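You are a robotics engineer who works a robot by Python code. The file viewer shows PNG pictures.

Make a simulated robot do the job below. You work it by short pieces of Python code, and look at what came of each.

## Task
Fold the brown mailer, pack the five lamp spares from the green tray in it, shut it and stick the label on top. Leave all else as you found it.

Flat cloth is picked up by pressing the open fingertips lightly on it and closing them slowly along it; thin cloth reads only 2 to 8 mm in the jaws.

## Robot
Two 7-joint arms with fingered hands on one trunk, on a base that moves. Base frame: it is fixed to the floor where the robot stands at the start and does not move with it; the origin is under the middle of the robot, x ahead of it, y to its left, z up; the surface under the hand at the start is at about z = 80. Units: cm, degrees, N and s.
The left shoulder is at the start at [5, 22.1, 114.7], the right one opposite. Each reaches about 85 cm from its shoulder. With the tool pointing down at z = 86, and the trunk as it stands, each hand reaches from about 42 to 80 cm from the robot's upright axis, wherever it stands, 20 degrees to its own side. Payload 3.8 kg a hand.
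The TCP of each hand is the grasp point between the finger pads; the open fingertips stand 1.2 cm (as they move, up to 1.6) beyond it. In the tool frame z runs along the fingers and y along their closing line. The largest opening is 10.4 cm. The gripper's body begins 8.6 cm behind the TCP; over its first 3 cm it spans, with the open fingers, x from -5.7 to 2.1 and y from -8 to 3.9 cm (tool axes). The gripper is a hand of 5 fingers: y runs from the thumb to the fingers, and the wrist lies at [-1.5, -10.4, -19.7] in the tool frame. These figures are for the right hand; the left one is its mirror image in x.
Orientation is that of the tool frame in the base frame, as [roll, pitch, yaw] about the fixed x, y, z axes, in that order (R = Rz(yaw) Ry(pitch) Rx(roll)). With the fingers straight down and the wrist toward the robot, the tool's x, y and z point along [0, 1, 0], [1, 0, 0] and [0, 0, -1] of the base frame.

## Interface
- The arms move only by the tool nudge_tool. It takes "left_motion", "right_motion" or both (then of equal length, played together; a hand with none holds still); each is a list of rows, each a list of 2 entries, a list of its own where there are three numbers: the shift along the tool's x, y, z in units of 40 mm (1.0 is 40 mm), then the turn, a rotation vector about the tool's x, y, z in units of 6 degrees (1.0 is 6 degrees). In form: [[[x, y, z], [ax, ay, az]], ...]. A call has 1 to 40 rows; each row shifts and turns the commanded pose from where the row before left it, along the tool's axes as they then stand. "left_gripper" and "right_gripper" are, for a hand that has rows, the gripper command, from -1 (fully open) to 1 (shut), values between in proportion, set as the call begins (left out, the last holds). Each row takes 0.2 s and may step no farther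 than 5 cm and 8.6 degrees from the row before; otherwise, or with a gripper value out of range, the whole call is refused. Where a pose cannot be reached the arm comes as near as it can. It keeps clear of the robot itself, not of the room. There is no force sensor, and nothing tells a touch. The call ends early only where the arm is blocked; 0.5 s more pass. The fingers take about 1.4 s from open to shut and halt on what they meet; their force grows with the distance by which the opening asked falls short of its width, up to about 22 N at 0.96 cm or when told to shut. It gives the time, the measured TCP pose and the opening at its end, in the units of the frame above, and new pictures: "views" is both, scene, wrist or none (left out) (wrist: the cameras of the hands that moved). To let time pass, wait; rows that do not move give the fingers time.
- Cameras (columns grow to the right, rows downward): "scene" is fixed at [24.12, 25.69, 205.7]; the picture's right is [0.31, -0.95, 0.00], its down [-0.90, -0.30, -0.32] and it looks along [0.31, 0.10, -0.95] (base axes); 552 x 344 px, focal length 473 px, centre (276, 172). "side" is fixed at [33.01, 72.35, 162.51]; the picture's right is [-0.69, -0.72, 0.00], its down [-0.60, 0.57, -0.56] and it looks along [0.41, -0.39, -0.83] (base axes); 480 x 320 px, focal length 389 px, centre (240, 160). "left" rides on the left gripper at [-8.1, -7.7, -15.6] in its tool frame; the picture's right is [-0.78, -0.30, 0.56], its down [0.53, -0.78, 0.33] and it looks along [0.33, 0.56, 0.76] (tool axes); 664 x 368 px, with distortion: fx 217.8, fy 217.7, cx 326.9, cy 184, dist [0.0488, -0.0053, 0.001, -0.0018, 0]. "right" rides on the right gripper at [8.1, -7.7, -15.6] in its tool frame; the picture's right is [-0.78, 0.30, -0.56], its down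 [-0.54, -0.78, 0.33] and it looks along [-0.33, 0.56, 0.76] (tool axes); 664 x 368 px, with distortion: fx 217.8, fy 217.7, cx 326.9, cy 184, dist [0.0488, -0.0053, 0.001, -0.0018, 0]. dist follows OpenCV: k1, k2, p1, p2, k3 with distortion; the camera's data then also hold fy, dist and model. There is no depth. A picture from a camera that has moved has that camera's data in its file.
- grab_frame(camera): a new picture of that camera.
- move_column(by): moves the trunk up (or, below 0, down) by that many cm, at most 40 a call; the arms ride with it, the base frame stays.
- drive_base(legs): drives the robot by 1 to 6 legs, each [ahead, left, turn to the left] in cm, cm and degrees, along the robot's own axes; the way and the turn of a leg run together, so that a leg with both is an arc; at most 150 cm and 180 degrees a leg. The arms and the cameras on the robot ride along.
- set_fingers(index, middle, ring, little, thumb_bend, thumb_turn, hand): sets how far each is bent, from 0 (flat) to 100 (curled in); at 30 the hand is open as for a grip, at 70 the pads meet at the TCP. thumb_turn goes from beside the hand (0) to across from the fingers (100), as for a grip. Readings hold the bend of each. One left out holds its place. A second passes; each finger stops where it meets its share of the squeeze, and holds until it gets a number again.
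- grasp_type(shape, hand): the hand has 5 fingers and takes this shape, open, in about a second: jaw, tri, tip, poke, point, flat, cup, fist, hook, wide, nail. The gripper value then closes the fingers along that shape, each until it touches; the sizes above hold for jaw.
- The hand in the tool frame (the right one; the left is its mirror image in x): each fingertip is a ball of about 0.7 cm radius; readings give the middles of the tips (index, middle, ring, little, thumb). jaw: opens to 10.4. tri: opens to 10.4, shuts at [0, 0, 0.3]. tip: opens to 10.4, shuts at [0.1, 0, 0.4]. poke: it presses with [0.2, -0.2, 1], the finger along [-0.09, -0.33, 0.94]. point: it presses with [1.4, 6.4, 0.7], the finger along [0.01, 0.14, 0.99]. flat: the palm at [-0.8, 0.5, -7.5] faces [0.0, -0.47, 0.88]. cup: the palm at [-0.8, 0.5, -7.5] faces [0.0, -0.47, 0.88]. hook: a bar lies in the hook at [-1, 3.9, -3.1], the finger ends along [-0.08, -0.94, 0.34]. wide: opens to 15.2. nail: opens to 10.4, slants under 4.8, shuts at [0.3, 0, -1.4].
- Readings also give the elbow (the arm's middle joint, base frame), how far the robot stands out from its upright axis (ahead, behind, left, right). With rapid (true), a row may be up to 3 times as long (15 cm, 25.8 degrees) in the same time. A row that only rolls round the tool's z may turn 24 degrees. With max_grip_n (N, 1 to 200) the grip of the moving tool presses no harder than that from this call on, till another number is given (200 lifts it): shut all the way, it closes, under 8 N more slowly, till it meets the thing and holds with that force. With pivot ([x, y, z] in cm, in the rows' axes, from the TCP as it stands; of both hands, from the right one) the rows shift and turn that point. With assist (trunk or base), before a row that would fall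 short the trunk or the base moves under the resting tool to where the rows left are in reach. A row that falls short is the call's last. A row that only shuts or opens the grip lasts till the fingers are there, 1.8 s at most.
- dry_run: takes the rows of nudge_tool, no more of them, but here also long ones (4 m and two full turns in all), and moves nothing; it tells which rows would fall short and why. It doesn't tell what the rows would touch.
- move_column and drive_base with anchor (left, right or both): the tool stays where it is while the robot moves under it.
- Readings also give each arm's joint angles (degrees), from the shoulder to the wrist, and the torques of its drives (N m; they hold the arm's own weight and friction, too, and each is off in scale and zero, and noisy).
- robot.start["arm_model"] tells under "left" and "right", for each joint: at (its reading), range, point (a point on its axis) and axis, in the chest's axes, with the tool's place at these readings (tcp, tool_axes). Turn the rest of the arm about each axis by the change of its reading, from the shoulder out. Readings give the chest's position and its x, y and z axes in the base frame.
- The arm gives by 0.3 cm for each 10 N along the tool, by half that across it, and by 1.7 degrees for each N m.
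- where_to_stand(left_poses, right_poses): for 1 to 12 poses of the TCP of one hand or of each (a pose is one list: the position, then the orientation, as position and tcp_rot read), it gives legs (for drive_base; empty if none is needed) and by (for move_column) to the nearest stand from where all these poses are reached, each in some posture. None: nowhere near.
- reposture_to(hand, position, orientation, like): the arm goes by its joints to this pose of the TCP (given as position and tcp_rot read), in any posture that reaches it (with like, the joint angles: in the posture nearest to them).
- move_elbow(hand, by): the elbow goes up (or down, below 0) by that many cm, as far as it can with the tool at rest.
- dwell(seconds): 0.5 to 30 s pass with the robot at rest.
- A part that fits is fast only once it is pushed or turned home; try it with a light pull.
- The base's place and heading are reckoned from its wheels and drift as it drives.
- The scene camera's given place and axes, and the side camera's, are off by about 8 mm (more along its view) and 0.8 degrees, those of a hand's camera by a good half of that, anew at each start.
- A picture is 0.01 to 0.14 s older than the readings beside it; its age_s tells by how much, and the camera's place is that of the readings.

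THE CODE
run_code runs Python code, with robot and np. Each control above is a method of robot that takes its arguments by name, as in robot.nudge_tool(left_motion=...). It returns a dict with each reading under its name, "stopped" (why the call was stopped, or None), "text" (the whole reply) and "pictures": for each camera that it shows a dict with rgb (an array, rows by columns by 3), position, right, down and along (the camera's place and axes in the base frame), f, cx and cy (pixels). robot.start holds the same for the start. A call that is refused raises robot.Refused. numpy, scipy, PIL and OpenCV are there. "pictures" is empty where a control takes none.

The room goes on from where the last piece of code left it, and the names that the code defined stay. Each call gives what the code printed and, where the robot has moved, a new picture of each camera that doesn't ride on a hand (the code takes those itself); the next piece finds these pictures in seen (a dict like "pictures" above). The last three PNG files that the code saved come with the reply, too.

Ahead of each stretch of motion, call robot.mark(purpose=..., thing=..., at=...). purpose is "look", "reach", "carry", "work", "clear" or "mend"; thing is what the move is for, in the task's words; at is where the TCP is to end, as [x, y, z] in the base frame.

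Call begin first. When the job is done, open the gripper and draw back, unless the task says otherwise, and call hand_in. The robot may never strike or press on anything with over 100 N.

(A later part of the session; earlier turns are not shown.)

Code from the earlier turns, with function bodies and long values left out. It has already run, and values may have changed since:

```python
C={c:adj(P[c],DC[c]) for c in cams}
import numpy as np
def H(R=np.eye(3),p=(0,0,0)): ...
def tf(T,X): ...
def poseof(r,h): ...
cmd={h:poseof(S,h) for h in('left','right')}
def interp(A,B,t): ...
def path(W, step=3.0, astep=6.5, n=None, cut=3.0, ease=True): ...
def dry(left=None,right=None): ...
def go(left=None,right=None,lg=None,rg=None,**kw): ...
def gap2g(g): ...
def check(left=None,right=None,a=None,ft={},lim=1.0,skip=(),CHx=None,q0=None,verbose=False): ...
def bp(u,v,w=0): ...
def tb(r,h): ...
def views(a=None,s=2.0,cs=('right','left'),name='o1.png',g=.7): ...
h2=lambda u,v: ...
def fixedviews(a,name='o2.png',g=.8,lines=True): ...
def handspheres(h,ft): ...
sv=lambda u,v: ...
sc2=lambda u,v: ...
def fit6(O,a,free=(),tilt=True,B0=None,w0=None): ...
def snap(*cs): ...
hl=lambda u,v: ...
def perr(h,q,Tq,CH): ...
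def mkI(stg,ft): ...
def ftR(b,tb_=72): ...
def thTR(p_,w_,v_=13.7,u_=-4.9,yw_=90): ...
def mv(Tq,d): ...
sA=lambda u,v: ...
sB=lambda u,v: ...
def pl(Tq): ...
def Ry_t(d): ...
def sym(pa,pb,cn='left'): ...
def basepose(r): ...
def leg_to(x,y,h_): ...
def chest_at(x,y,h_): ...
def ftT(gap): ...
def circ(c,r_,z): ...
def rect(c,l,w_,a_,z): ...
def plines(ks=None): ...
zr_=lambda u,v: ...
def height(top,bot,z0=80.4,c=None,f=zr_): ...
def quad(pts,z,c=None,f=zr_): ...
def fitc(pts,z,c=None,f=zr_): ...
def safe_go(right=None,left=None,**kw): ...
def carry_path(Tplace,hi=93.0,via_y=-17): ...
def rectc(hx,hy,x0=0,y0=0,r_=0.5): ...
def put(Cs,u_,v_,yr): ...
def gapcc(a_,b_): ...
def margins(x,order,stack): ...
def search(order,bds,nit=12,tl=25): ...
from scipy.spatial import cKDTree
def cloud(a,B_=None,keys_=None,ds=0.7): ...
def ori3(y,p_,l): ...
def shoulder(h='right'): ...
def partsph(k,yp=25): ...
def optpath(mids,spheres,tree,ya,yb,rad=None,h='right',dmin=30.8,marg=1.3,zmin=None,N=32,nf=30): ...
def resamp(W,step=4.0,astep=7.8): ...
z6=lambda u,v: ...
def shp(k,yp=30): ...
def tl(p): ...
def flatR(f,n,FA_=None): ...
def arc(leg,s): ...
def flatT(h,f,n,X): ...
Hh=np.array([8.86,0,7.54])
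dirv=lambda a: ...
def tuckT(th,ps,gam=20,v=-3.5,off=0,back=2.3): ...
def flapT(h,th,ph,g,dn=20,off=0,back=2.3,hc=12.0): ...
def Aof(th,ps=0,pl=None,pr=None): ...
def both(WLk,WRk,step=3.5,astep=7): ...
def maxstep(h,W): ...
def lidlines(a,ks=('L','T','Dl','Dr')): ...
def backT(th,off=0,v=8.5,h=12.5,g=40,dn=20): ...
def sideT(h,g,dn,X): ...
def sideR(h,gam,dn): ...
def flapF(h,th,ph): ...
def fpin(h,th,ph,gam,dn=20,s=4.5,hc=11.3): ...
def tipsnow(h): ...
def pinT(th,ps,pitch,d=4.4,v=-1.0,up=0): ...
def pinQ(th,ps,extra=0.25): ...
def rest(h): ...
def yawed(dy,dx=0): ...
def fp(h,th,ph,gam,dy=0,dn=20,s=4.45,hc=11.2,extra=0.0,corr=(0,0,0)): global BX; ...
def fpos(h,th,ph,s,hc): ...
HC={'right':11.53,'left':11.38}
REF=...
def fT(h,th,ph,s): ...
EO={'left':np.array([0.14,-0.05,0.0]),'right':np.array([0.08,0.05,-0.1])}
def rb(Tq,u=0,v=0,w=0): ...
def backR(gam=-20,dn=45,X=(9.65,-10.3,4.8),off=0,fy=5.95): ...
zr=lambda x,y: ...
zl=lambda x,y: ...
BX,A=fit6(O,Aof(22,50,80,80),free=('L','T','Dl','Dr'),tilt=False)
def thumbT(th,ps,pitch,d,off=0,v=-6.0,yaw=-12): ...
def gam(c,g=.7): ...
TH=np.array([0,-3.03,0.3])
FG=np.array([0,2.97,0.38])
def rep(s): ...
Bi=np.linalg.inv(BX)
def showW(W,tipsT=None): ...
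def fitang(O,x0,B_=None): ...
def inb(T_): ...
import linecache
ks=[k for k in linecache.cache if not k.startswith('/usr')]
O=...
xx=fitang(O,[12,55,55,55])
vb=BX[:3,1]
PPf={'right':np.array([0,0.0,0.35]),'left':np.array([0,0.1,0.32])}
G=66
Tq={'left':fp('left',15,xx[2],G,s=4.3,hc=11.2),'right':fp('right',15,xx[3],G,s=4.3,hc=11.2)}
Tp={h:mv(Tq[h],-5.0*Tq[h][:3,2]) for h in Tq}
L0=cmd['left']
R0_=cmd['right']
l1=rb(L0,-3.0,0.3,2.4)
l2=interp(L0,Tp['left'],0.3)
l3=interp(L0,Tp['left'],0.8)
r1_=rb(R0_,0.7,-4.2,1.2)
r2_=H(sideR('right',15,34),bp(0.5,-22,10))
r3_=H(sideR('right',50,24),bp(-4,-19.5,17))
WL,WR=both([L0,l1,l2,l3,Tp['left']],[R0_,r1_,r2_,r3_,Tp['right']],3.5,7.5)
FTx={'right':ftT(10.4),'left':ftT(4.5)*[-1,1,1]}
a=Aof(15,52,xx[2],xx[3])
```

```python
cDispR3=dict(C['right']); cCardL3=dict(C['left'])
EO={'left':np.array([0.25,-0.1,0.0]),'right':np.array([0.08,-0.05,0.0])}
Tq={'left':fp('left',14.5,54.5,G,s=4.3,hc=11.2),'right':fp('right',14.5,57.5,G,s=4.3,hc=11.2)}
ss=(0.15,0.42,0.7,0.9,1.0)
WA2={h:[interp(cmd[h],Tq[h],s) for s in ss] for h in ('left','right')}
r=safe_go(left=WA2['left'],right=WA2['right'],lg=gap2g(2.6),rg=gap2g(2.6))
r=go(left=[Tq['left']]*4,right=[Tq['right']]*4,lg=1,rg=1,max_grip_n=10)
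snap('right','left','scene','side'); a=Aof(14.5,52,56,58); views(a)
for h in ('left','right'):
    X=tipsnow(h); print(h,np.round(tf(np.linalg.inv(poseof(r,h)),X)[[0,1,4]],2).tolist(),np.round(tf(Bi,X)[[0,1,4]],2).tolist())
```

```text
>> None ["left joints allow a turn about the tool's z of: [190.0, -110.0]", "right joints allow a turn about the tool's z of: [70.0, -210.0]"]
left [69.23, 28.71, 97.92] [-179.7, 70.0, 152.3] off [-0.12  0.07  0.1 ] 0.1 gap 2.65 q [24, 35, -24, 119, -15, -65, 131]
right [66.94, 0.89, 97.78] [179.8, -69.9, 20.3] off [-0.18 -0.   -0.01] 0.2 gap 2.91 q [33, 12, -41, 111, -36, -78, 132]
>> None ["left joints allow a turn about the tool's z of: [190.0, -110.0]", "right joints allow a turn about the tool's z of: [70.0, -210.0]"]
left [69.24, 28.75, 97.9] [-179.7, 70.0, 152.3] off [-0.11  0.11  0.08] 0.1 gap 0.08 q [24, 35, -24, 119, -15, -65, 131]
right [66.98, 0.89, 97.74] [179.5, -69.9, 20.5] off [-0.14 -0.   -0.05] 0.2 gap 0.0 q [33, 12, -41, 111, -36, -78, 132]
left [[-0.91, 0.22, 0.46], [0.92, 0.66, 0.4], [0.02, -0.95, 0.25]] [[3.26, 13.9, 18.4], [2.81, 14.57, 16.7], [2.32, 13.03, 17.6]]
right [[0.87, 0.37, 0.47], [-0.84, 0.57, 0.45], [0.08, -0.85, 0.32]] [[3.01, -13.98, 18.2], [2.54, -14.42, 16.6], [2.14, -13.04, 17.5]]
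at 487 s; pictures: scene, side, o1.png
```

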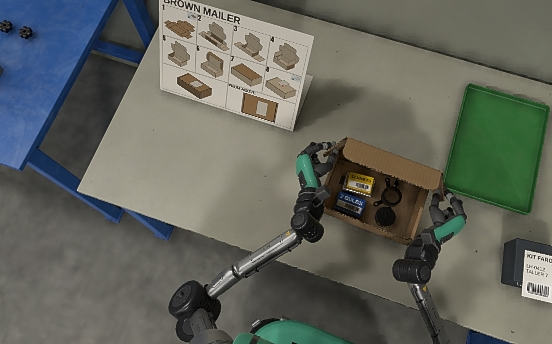

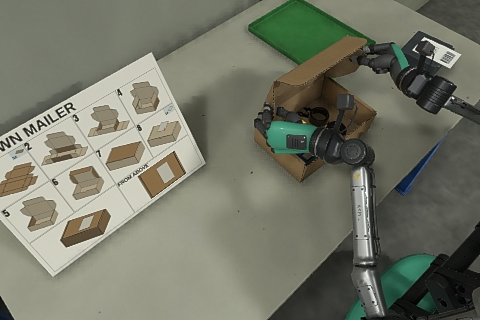

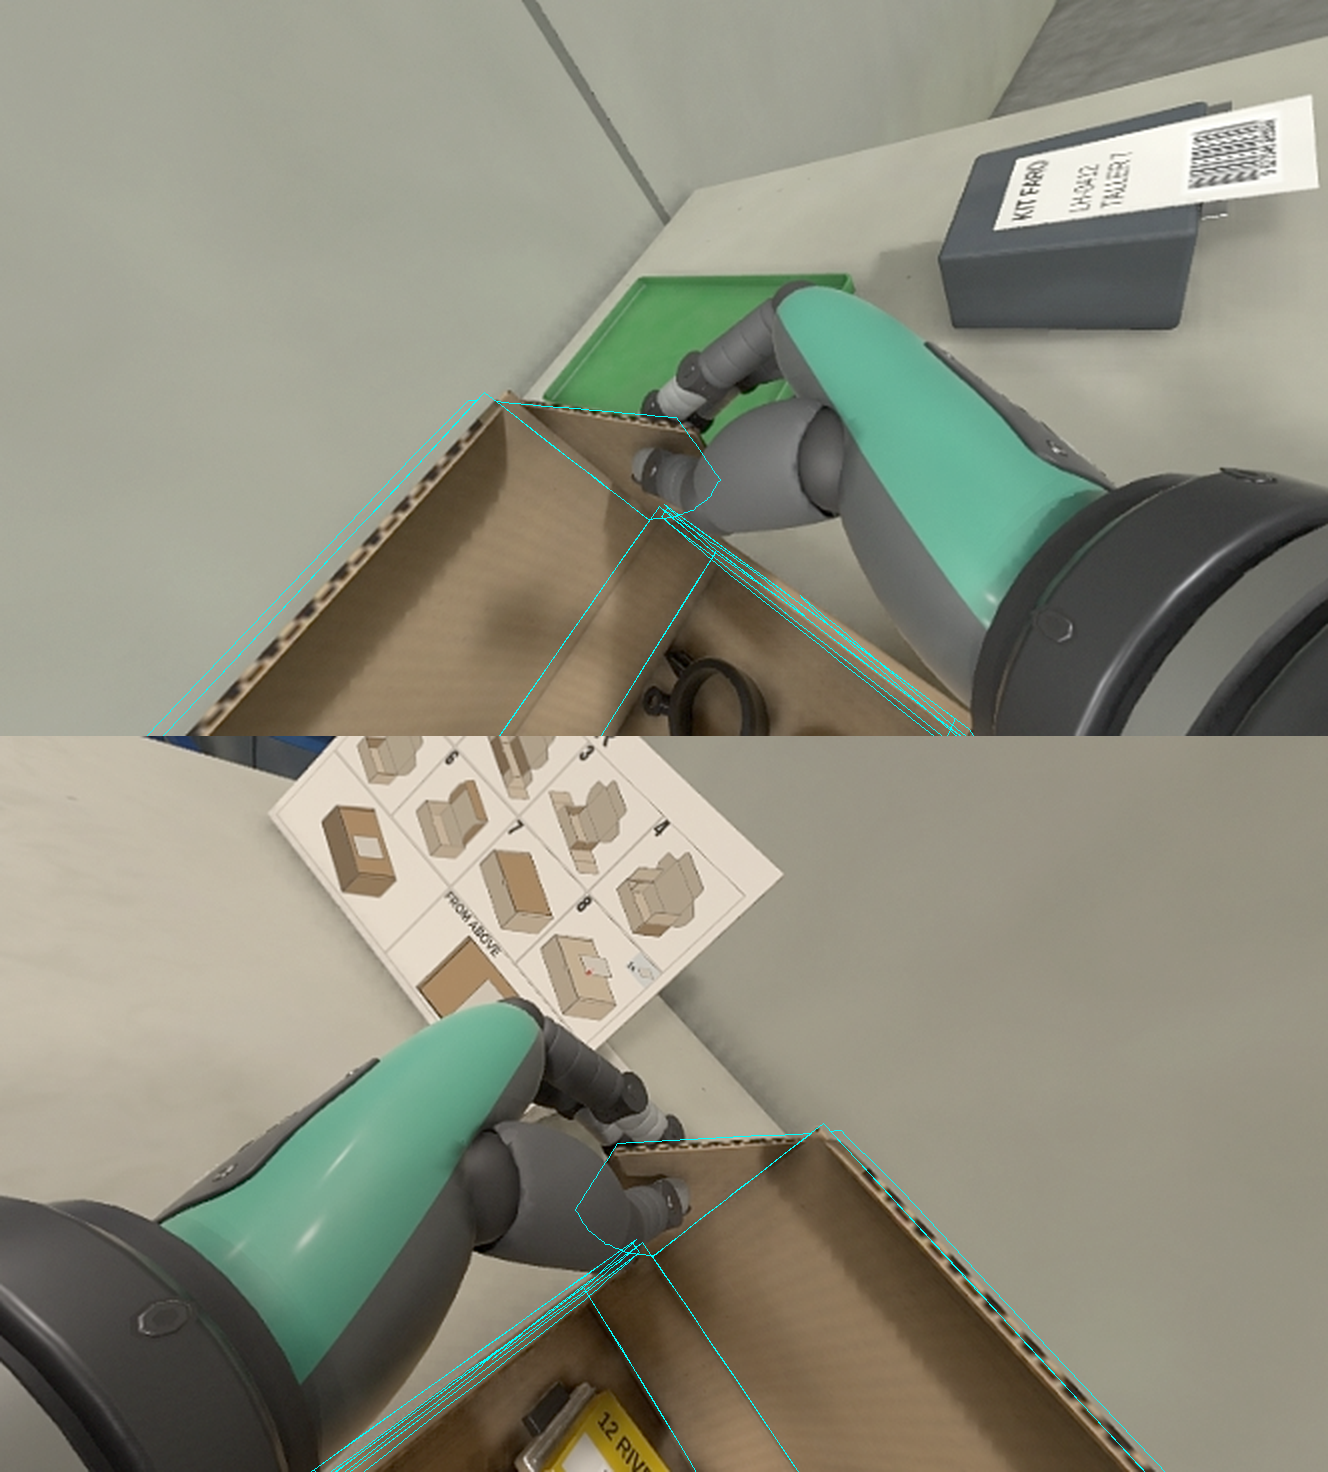

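```python
cDispR4=dict(C['right']); cCardL4=dict(C['left'])
O=[('right',h2(511,397),'L',32.55,-11.45),('right',h2(700,437),'Dr',29.6,-18.15),('left',hl(826,1134),'L',32.55,11.45),('left',hl(606,1152),'Dl',29.6,18.15),
   ('scene',(346,137),'L',32.55,11.45),('scene',(443.5,172),'L',32.55,-11.45),('scene',(409,244),'F',-8.45,-12.55),('scene',(315,209),'F',-8.45,12.55)]
fixedviews(Aof(17,52,58,60),lines=True)
try:
    B2,A2=fit6(O,Aof(16,52,58,58),free=('L','Dl','Dr'),tilt=False); print(A2['L']+A2['B']-90)
except Exception as e: print(e)
```

```text
fit [65.96 14.65 -4.25  0.   -0.    0.   20.69 53.1  62.71] ('L', 'Dl', 'Dr')
 res [[-0.4, -0.1], [-0.2, -0.0], [-0.2, 0.2], [0.1, 0.0], [0.3, 0.2], [-0.2, 0.3], [-0.7, 0.0], [0.4, -0.0]]
17.559846308512135
at 487 s; pictures: o2.png
```

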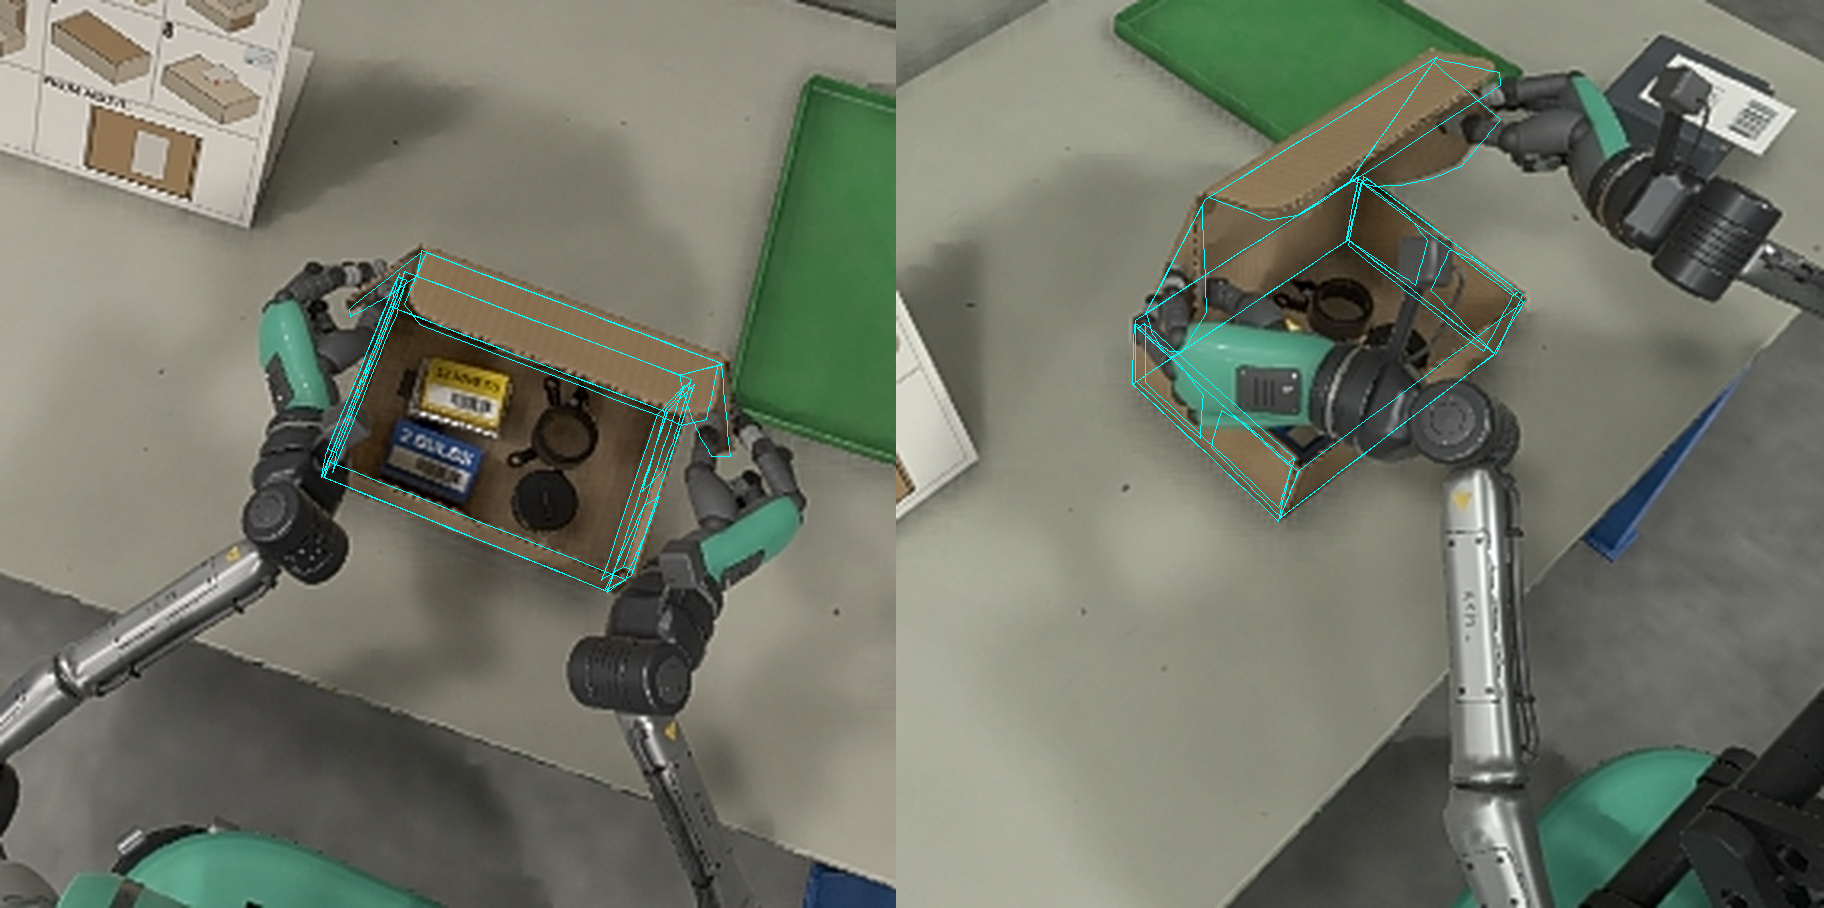

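```python
SB=[(14,64),(13.5,74),(13.5,84),(14.5,92),(17,96.5),(21,98),(25,98.5)]
WB={h:[fp(h,t_,p_,G,s=4.3,hc=11.2,extra=0.03+0.008*(t_-13)) for t_,p_ in SB] for h in ('left','right')}
robot.mark(purpose='work',thing='lower the mailer lid with its dust flaps inside',at=[round(float(v),1) for v in fp('right',48,97,G)[:3,3]])
r=safe_go(left=WB['left'],right=WB['right'])
snap('right','left','scene','side'); a=Aof(25,52,91,91); views(a); fixedviews(a)
for h in ('left','right'):
    X=tipsnow(h); print(h,np.round(tf(Bi,X)[[0,1,4]],2).tolist())
```

```text
>> None ["left joints allow a turn about the tool's z of: [160.0, -110.0]", "right joints allow a turn about the tool's z of: [70.0, -220.0]"]
left [66.49, 26.21, 96.6] [179.1, 70.6, 152.5] off [-0.25  0.53  0.52] 1.5 gap 0.21 q [21, 33, -28, 123, -23, -69, 134]
right [64.71, 3.35, 96.4] [178.8, -70.3, 19.5] off [-0.35 -0.64  0.31] 1.7 gap 0.0 q [33, 12, -48, 110, -40, -83, 138]
left [[1.43, 11.37, 16.7], [0.52, 11.51, 15.0], [0.02, 9.97, 16.0]]
right [[1.23, -11.5, 16.8], [0.43, -11.56, 14.9], [0.03, -10.18, 16.0]]
at 489 s; pictures: scene, side, o1.png, o2.png
```

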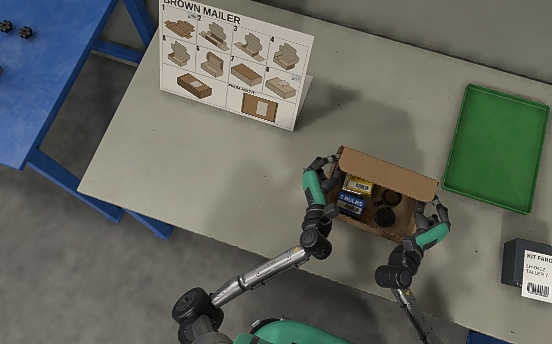

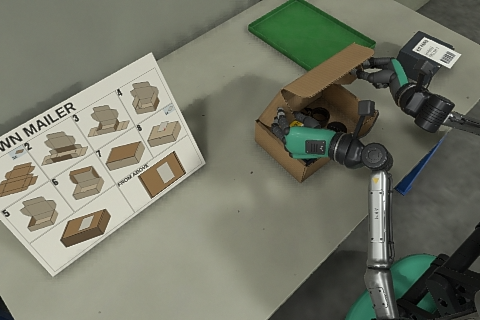

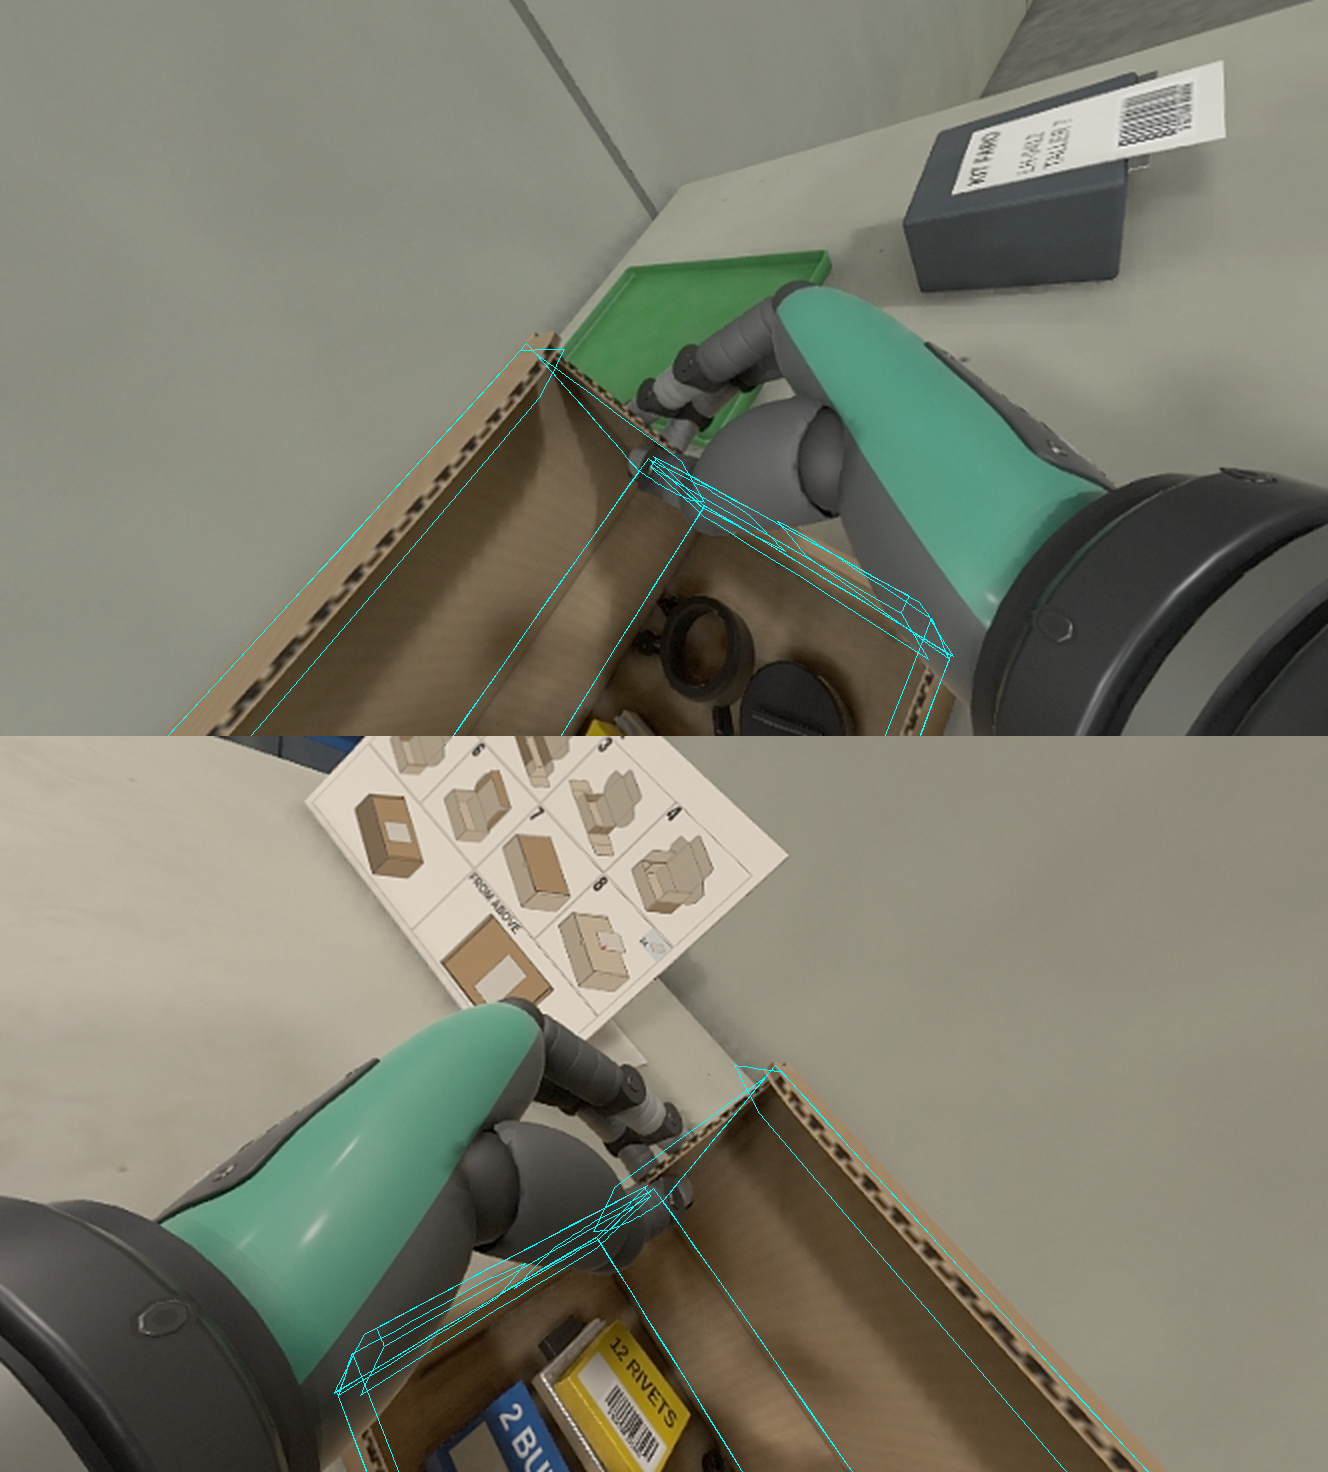

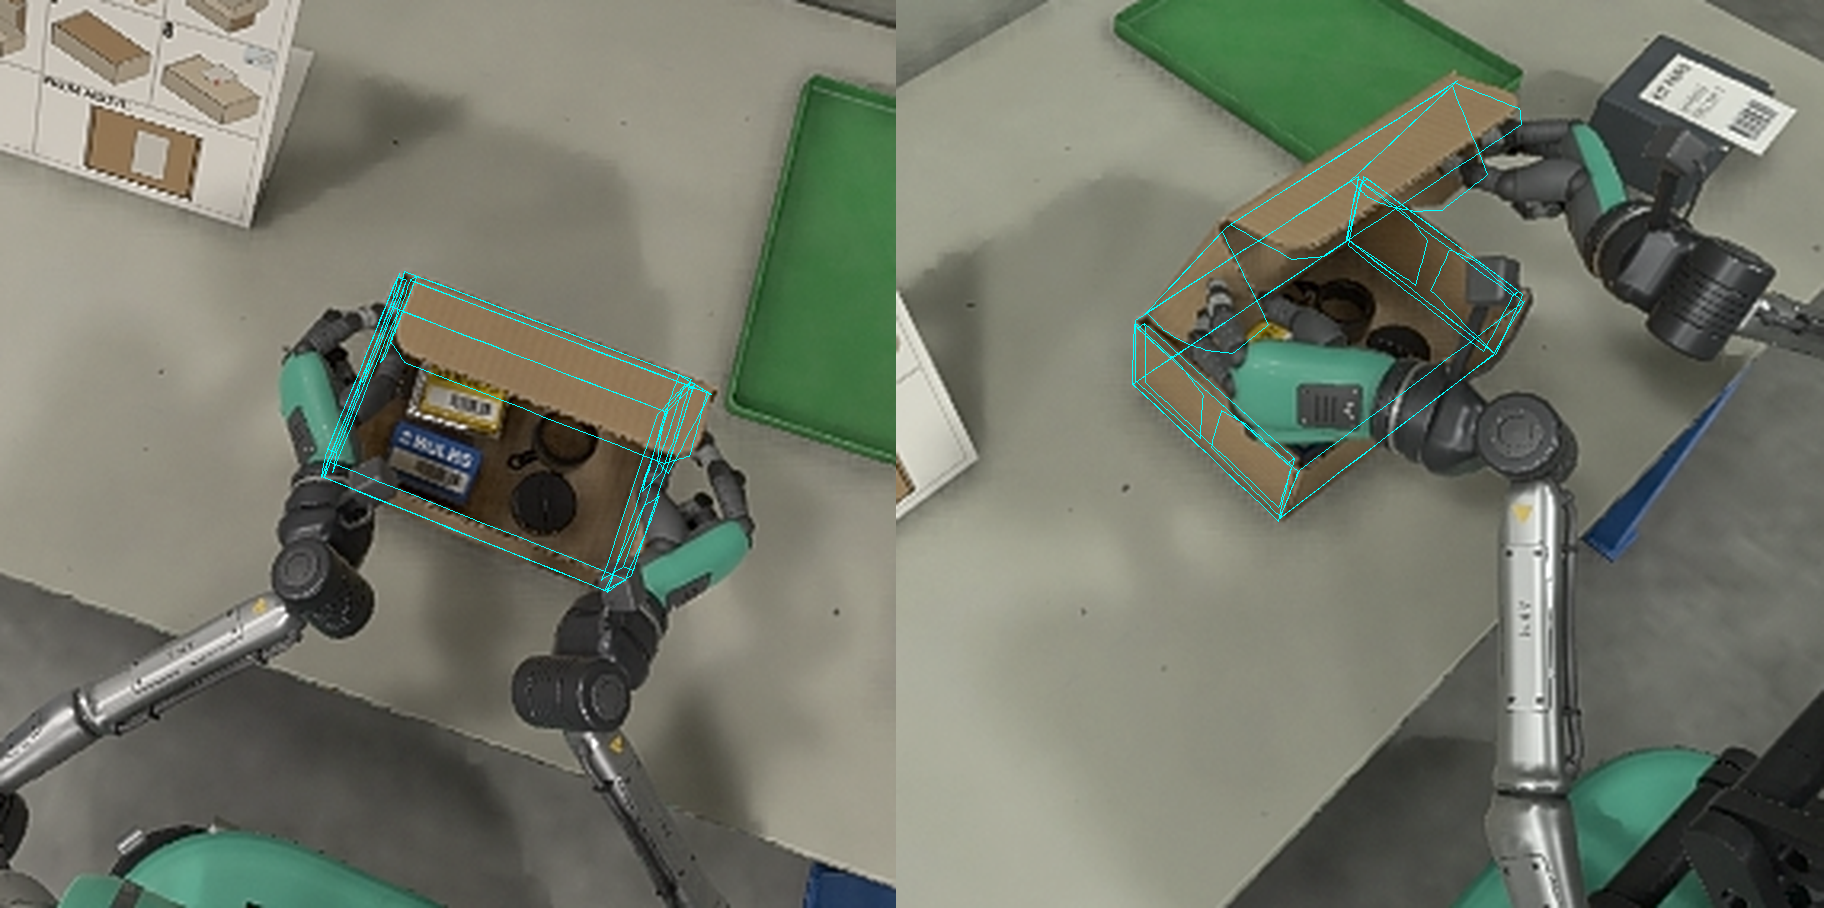

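```python
SB=[(29,98.5),(33,98.5),(37,98.5),(41,98),(45,97),(49,96)]
WB={h:[fp(h,t_,p_,G,s=4.3,hc=11.2,extra=0.25) for t_,p_ in SB] for h in ('left','right')}
r=safe_go(left=WB['left'],right=WB['right'])
snap('right','left','scene','side'); a=Aof(48,47,91,91); views(a); fixedviews(a)
for h in ('left','right'):
    X=tipsnow(h); print(h,np.round(tf(Bi,X)[[0,1,4]],2).tolist())
print(tb(r,'right'),tb(r,'left'))
```

```text
>> None ["left joints allow a turn about the tool's z of: [160.0, -130.0]", "right joints allow a turn about the tool's z of: [70.0, -220.0]"]
left [63.74, 26.6, 92.23] [179.5, 70.8, 152.4] off [-0.35  0.55  0.51] 1.2 gap 0.21 q [13, 35, -29, 124, -30, -65, 141]
right [62.17, 3.74, 92.02] [178.7, -70.5, 20.1] off [-0.22 -0.25  0.29] 1.3 gap 0.0 q [28, 15, -51, 111, -44, -81, 144]
left [[-1.28, 11.48, 12.4], [-2.3, 11.61, 10.6], [-2.69, 10.08, 11.6]]
right [[-1.46, -11.79, 12.4], [-2.27, -11.65, 10.6], [-2.77, -10.28, 11.6]]
[[ -1.46 -12.12  12.72]
 [ -2.4  -12.01  10.91]
 [ -9.46 -13.82  11.72]
 [-10.31 -14.04  10.67]
 [ -2.84 -10.62  11.73]] [[ -1.54  12.01  12.9 ]
 [ -2.6   12.13  11.05]
 [ -9.41  13.95  11.88]
 [-10.31  14.04  10.79]
 [ -2.96  10.69  12.02]]
at 491 s; pictures: scene, side, o1.png, o2.png
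```

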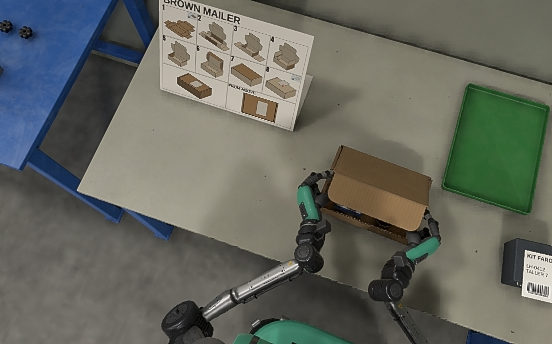

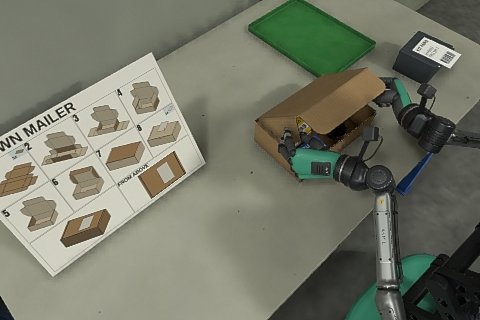

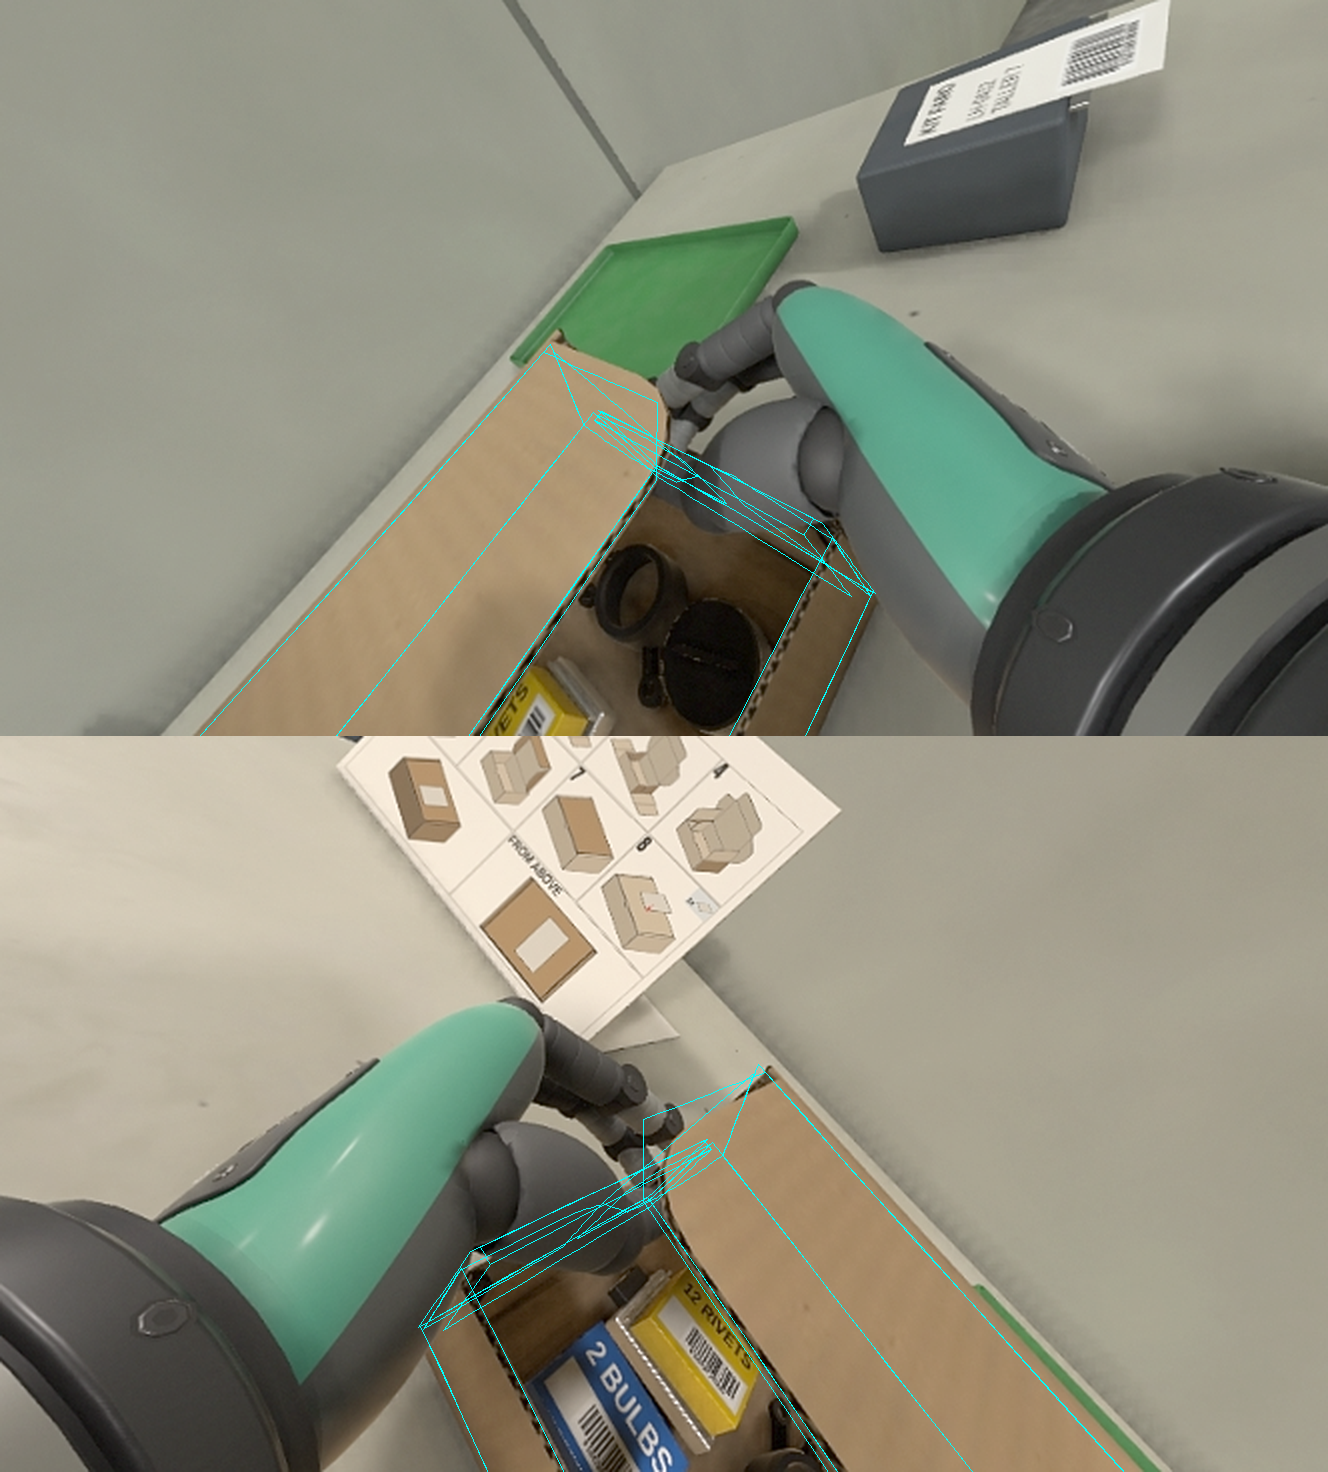

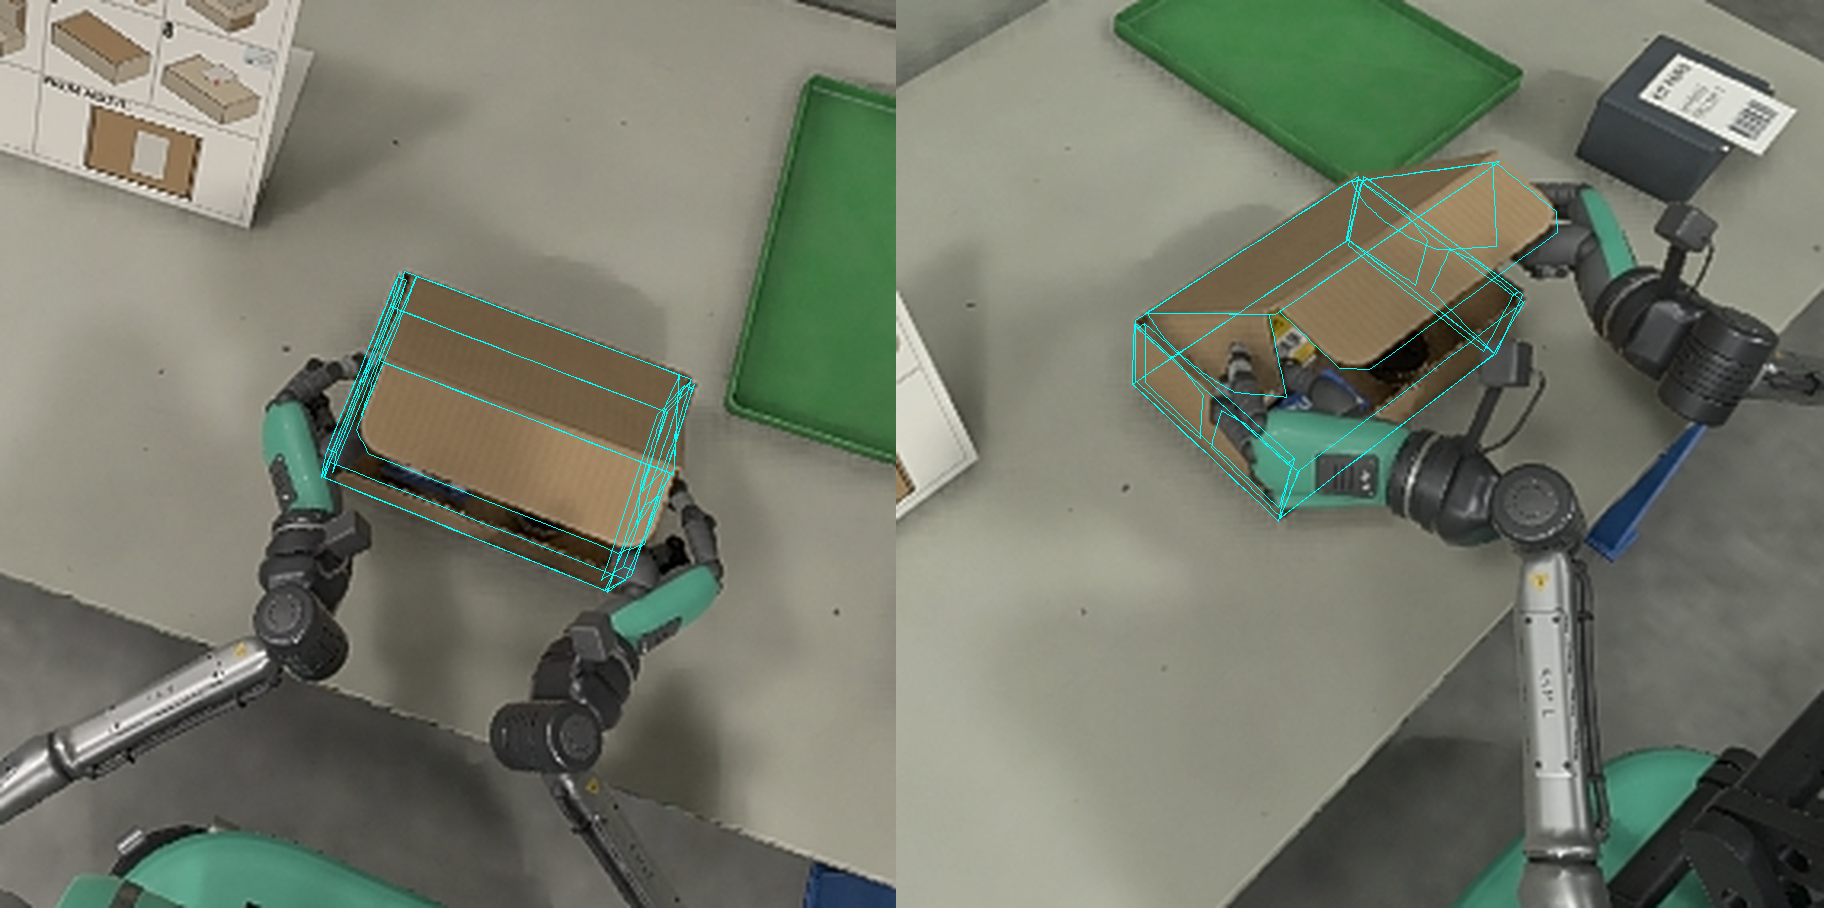

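```python
cCardL5=dict(C['left']); cDispR5=dict(C['right'])
a47=Aof(47,47,86,86)
body=cloud(a47,keys_=('B','L','T','Dr','Br','Or','Ir','Fr','F'),ds=0.25); TB=cKDTree(body)
spR,nmR=handspheres('right',ftT(10.4))
print(np.round(ftT(10.4),2)); print(sorted(set(nmR)))
def holdR(al,e=9.3,v=-9.4,th=47,ub_=9.85,beta=0,off=0.0):
    ft=ftT(10.4); Pt=Hh+e*dirv(th)+(0.88+off)*dirv(th-90)+[0,v,0]
    Ld=np.linalg.norm((ft[0]+ft[1])/2-ft[4])
    dv=Ld*np.sin(np.radians(beta)); du=ub_+off-Pt[0]; dw=-np.sqrt(Ld**2-du**2-dv**2)
    y=np.array([du,dv,dw])/Ld; z0=np.array([0,1.,0]); z0=z0-y*(z0@y); z0/=np.linalg.norm(z0); x0=np.cross(y,z0)
    z=z0*np.cos(np.radians(al))-x0*np.sin(np.radians(al)); R_=BX[:3,:3]@np.c_[np.cross(y,z),y,z]
    return H(R_,tf(BX,Pt)-R_@ft[4])
for al,e,v,be in [(0,9.3,-9.4,0),(15,9.3,-9.4,0),(25,9.3,-9.4,0),(10,9.3,-9.8,0),(10,8.5,-9.6,0),(10,9.3,-9.0,-5),(-10,9.3,-9.4,0),(10,10,-9.6,0)]:
    Tq=holdR(al,e,v,beta=be); X=tf(Tq,spR[:,:3]); d=TB.query(X)[0]-spR[:,3]-0.15
    best={}
    for n_,d_ in zip(nmR,d): best[n_]=min(best.get(n_,9),d_)
    wr=tf(Tq,np.array([-1.5,-10.4,-19.7]))
    print(al,e,v,be,{k:round(float(x),2) for k,x in best.items() if x<1.0},'low %.1f'%((X[:,2]-spR[:,3]).min()-80.1),'reach %.1f'%np.linalg.norm(wr-shoulder('right')),np.round(tf(Bi,tf(Tq,ftT(10.4)))[[0,1,4]],1).tolist())
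```

```text
[[ 0.9   5.95  0.5 ]
 [-0.9   5.95  0.55]
 [-2.44 -0.68 -5.3 ]
 [-3.6  -0.89 -5.68]
 [ 0.   -5.95  0.4 ]]
[np.str_('cam'), np.str_('flange'), np.str_('index'), np.str_('index_tip'), np.str_('little'), np.str_('little_tip'), np.str_('middle'), np.str_('middle_tip'), np.str_('palm'), np.str_('ring'), np.str_('ring_tip'), np.str_('thumb'), np.str_('thumb_tip'), np.str_('wrist')]
0 9.3 -9.4 0 {np.str_('index'): -0.05, np.str_('index_tip'): 0.97, np.str_('middle'): -0.52, np.str_('middle_tip'): -0.41, np.str_('ring'): -0.47, np.str_('little'): -0.23, np.str_('thumb'): -0.22, np.str_('thumb_tip'): 0.03} low 3.4 reach 55.1 [[10.6, -9.3, 5.6], [9.1, -9.2, 4.5], [2.7, -9.4, 14.5]]
15 9.3 -9.4 0 {np.str_('index'): 0.5, np.str_('index_tip'): 0.92, np.str_('middle'): -0.24, np.str_('middle_tip'): -0.41, np.str_('ring'): 0.19, np.str_('little'): 0.79, np.str_('thumb'): 0.16, np.str_('thumb_tip'): 0.03} low 3.9 reach 58.2 [[10.5, -9.1, 5.6], [9.1, -9.5, 4.5], [2.7, -9.4, 14.5]]
25 9.3 -9.4 0 {np.str_('index'): 0.89, np.str_('index_tip'): 0.86, np.str_('middle'): -0.06, np.str_('middle_tip'): -0.38, np.str_('ring'): 0.65, np.str_('thumb'): 0.33, np.str_('thumb_tip'): 0.03} low 3.9 reach 60.4 [[10.5, -8.9, 5.5], [9.1, -9.6, 4.5], [2.7, -9.4, 14.5]]
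10 9.3 -9.8 0 {np.str_('index'): 0.46, np.str_('index_tip'): 0.94, np.str_('middle'): -0.3, np.str_('middle_tip'): -0.4, np.str_('ring'): 0.13, np.str_('little'): 0.81, np.str_('thumb'): 0.08, np.str_('thumb_tip'): 0.03} low 3.9 reach 57.2 [[10.5, -9.5, 5.6], [9.1, -9.8, 4.5], [2.7, -9.8, 14.5]]
10 8.5 -9.6 0 {np.str_('index'): 0.54, np.str_('middle'): -0.28, np.str_('middle_tip'): -0.4, np.str_('ring'): -0.49, np.str_('little'): 0.43, np.str_('thumb'): 0.07, np.str_('thumb_tip'): 0.04} low 3.0 reach 58.1 [[10.6, -9.3, 4.6], [9.1, -9.6, 3.6], [3.2, -9.6, 14.0]]
10 9.3 -9.0 -5 {np.str_('index'): 0.32, np.str_('index_tip'): 0.95, np.str_('middle'): -0.37, np.str_('middle_tip'): -0.41, np.str_('ring'): 0.26, np.str_('little'): 0.74, np.str_('thumb'): 0.09, np.str_('thumb_tip'): 0.03} low 3.9 reach 55.8 [[10.6, -9.8, 5.6], [9.1, -10.0, 4.5], [2.7, -9.0, 14.5]]
-10 9.3 -9.4 0 {np.str_('index'): -0.35, np.str_('index_tip'): 0.97, np.str_('middle'): -0.99, np.str_('middle_tip'): -0.38, np.str_('ring'): -0.72, np.str_('little'): -0.98, np.str_('thumb'): -0.56, np.str_('thumb_tip'): 0.03} low 3.0 reach 53.2 [[10.6, -9.5, 5.6], [9.2, -9.1, 4.5], [2.7, -9.4, 14.5]]
10 10 -9.6 0 {np.str_('index'): 0.34, np.str_('index_tip'): 0.86, np.str_('middle'): -0.33, np.str_('middle_tip'): -0.43, np.str_('ring'): 0.6, np.str_('little'): 0.97, np.str_('thumb'): 0.09, np.str_('thumb_tip'): 0.03} low 4.7 reach 56.3 [[10.5, -9.3, 6.5], [9.2, -9.6, 5.3], [2.1, -9.6, 15.0]]
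at 491 s; pictures: none, as the robot has not moved
```

```python
Ty=holdR(17,9.5,-9.5,ub_=10.35)
Typ=mv(holdR(17,9.5,-9.5,ub_=10.6,off=0.5),-1.0*Ty[:3,2]+np.array([0,0,0.3])-3.6*vb)
L0,R0_=cmd['left'],cmd['right']
Lo=rb(L0,0,0.75,0.0); Ro=rb(R0_,-0.2,-0.9,0.3)
k0=H(sideR('right',55,24),rb(Ro,-5.5,-7.5,0.8)[:3,3])
WRa=[interp(R0_,Ro,.5),Ro,Ro]
k1=interp(k0,Typ,0.55); k1[:3,3]=bp(-1.5,-22,11.5)
WRb=path([Ro,rb(Ro,-5,0,0.2),k0,k1,Typ],step=3.3,astep=7.3,cut=1.5)
WLa=[interp(L0,Lo,.5),Lo,Lo]
print(len(WRb),maxstep('right',WRa+WRb+[Ty])); print(dry(right=WRa+WRb+[interp(Typ,Ty,.5),Ty])[:500])
FTL={'left':tf(np.linalg.inv(cmd['left']),tipsnow('left'))}
check([Lo]*6,WRb[:6],a47,ft={'right':ftT(4.0),**FTL},lim=1.2,skip=('Dl',))
check([Lo]*(len(WRb)+2),WRb+[interp(Typ,Ty,.5),Ty],a47,ft={'right':ftT(10.4),**FTL},lim=1.2,skip=('Dl',))
for T_ in WRb: print(inb(T_))
```

```text
15 (np.float64(4.7), np.float64(7.0))
every row is in reach
right fingertips at the last pose, as now bent (base frame): [[72.9, 5.5, 90.3], [71.3, 5.0, 89.4], [70.3, -2.3, 90.6], [69.5, -3.0, 89.9], [71.0, 5.1, 91.1]]
rows 6 ik err {'left': np.float64(0.0), 'right': np.float64(0.0)} end q {'left': [10, 31, -24, 123, -29, -61, 136], 'right': [16, 44, -29, 131, 1, -60, 129]}
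  
rows 17 ik err {'left': np.float64(0.0), 'right': np.float64(0.0)} end q {'left': [6, 24, -19, 123, -30, -57, 129], 'right': [63, 19, -41, 54, 88, -67, 64]}
  r L/thumb_tip 0.10@16; r B/middle_tip 0.16@16; r L/thumb 0.28@16; r B/middle 0.36@16; r Dr/thumb 0.45@16; r Dr/thumb_tip 0.64@15; r Br/middle 0.70@16; r Or/ring 0.71@16; r Sr/ring 0.71@16; r Br/middle_tip 0.77@15; r Dr/ring 0.88@16; r Or/middle 0.97@16; r B/index 1.08@16; r Ir/ring 1.08@16; r Or/middle_tip 1.09@15; r L/index 1.15@16; r Br/ring 1.15@16; r L/ring 1.20@16; r Br/index 1.20@16
('p', [-4.2, -12.1, 11.9], 'z', [0.86, 0.38, -0.34], 'y', [0.41, -0.91, 0.0])
('p', [-6.8, -12.5, 12.0], 'z', [0.85, 0.39, -0.35], 'y', [0.42, -0.91, 0.0])
('p', [-8.0, -15.3, 12.3], 'z', [0.82, 0.45, -0.37], 'y', [0.48, -0.88, 0.0])
('p', [-8.0, -18.2, 12.5], 'z', [0.76, 0.52, -0.4], 'y', [0.56, -0.83, -0.02])
('p', [-7.1, -19.7, 12.4], 'z', [0.68, 0.6, -0.42], 'y', [0.63, -0.77, -0.08])
('p', [-5.9, -20.4, 12.2], 'z', [0.59, 0.68, -0.44], 'y', [0.69, -0.71, -0.16])
('p', [-4.6, -20.9, 12.0], 'z', [0.5, 0.75, -0.44], 'y', [0.74, -0.63, -0.24])
('p', [-3.4, -21.3, 11.8], 'z', [0.4, 0.81, -0.43], 'y', [0.77, -0.55, -0.32])
('p', [-2.0, -21.3, 11.6], 'z', [0.3, 0.86, -0.42], 'y', [0.79, -0.47, -0.4])
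('p', [-0.4, -20.8, 11.5], 'z', [0.2, 0.9, -0.39], 'y', [0.79, -0.38, -0.48])
('p', [1.5, -19.5, 11.4], 'z', [0.09, 0.93, -0.35], 'y', [0.79, -0.29, -0.55])
('p', [3.4, -17.8, 11.4], 'z', [-0.01, 0.95, -0.31], 'y', [0.77, -0.19, -0.61])
('p', [5.4, -16.1, 11.4], 'z', [-0.12, 0.96, -0.26], 'y', [0.73, -0.09, -0.67])
('p', [6.7, -14.9, 11.3], 'z', [-0.18, 0.96, -0.22], 'y', [0.71, -0.03, -0.71])
('p', [7.3, -14.4, 11.3], 'z', [-0.21, 0.96, -0.2], 'y', [0.69, 0.0, -0.72])
at 491 s; pictures: scene, side
```

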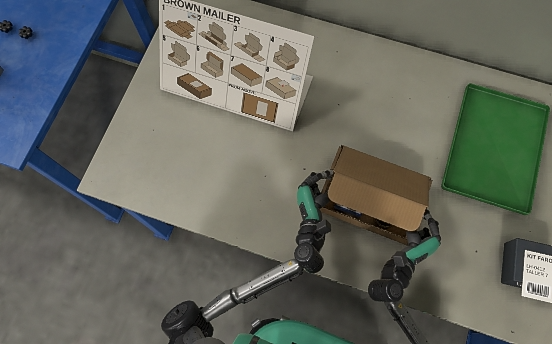

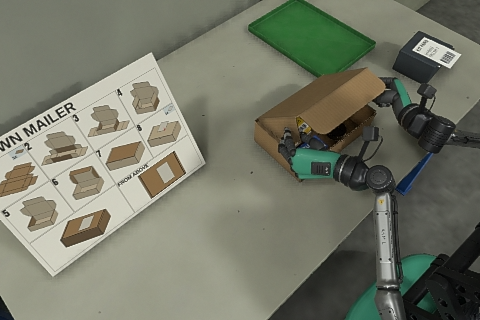

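```python
WR=[interp(R0_,Ro,.5),Ro]+WRb
WL=[interp(L0,Lo,.5)]+[Lo]*(len(WR)-1)
robot.mark(purpose='reach',thing='mailer: hold the lid down and steady the box',at=[round(float(v),1) for v in Ty[:3,3]])
r=safe_go(left=WL,right=WR,rg=-1)
snap('right','left','scene','side'); a=Aof(47,47,86,86); views(a); fixedviews(a)
print(tb(r,'right'),tb(r,'left'))
```

```text
>> None ["left joints allow a turn about the tool's z of: [160.0, -130.0]", "right joints allow a turn about the tool's z of: [30.0, -70.0]"]
left [63.94, 26.78, 92.05] [-179.8, 70.5, 152.5] off [-0.21 -0.02  0.33] 0.6 gap 0.13 q [12, 36, -28, 124, -28, -64, 141]
right [71.95, 0.27, 91.57] [-105.8, -41.8, 19.4] off [-0.08  0.22  0.06] 0.5 gap 9.85 q [64, 24, -41, 54, 93, -67, 59]
[[ 11.79 -13.58   7.72]
 [ 10.57 -14.05   6.45]
 [  6.24 -20.17  11.38]
 [  5.48 -21.16  10.83]
 [  3.03 -14.06  15.49]] [[ -1.62  11.94  12.65]
 [ -2.48  12.16  10.93]
 [ -9.2   14.2   11.73]
 [-10.1   14.3   10.65]
 [ -2.75  10.64  11.9 ]]
at 495 s; pictures: scene, side, o1.png, o2.png
```

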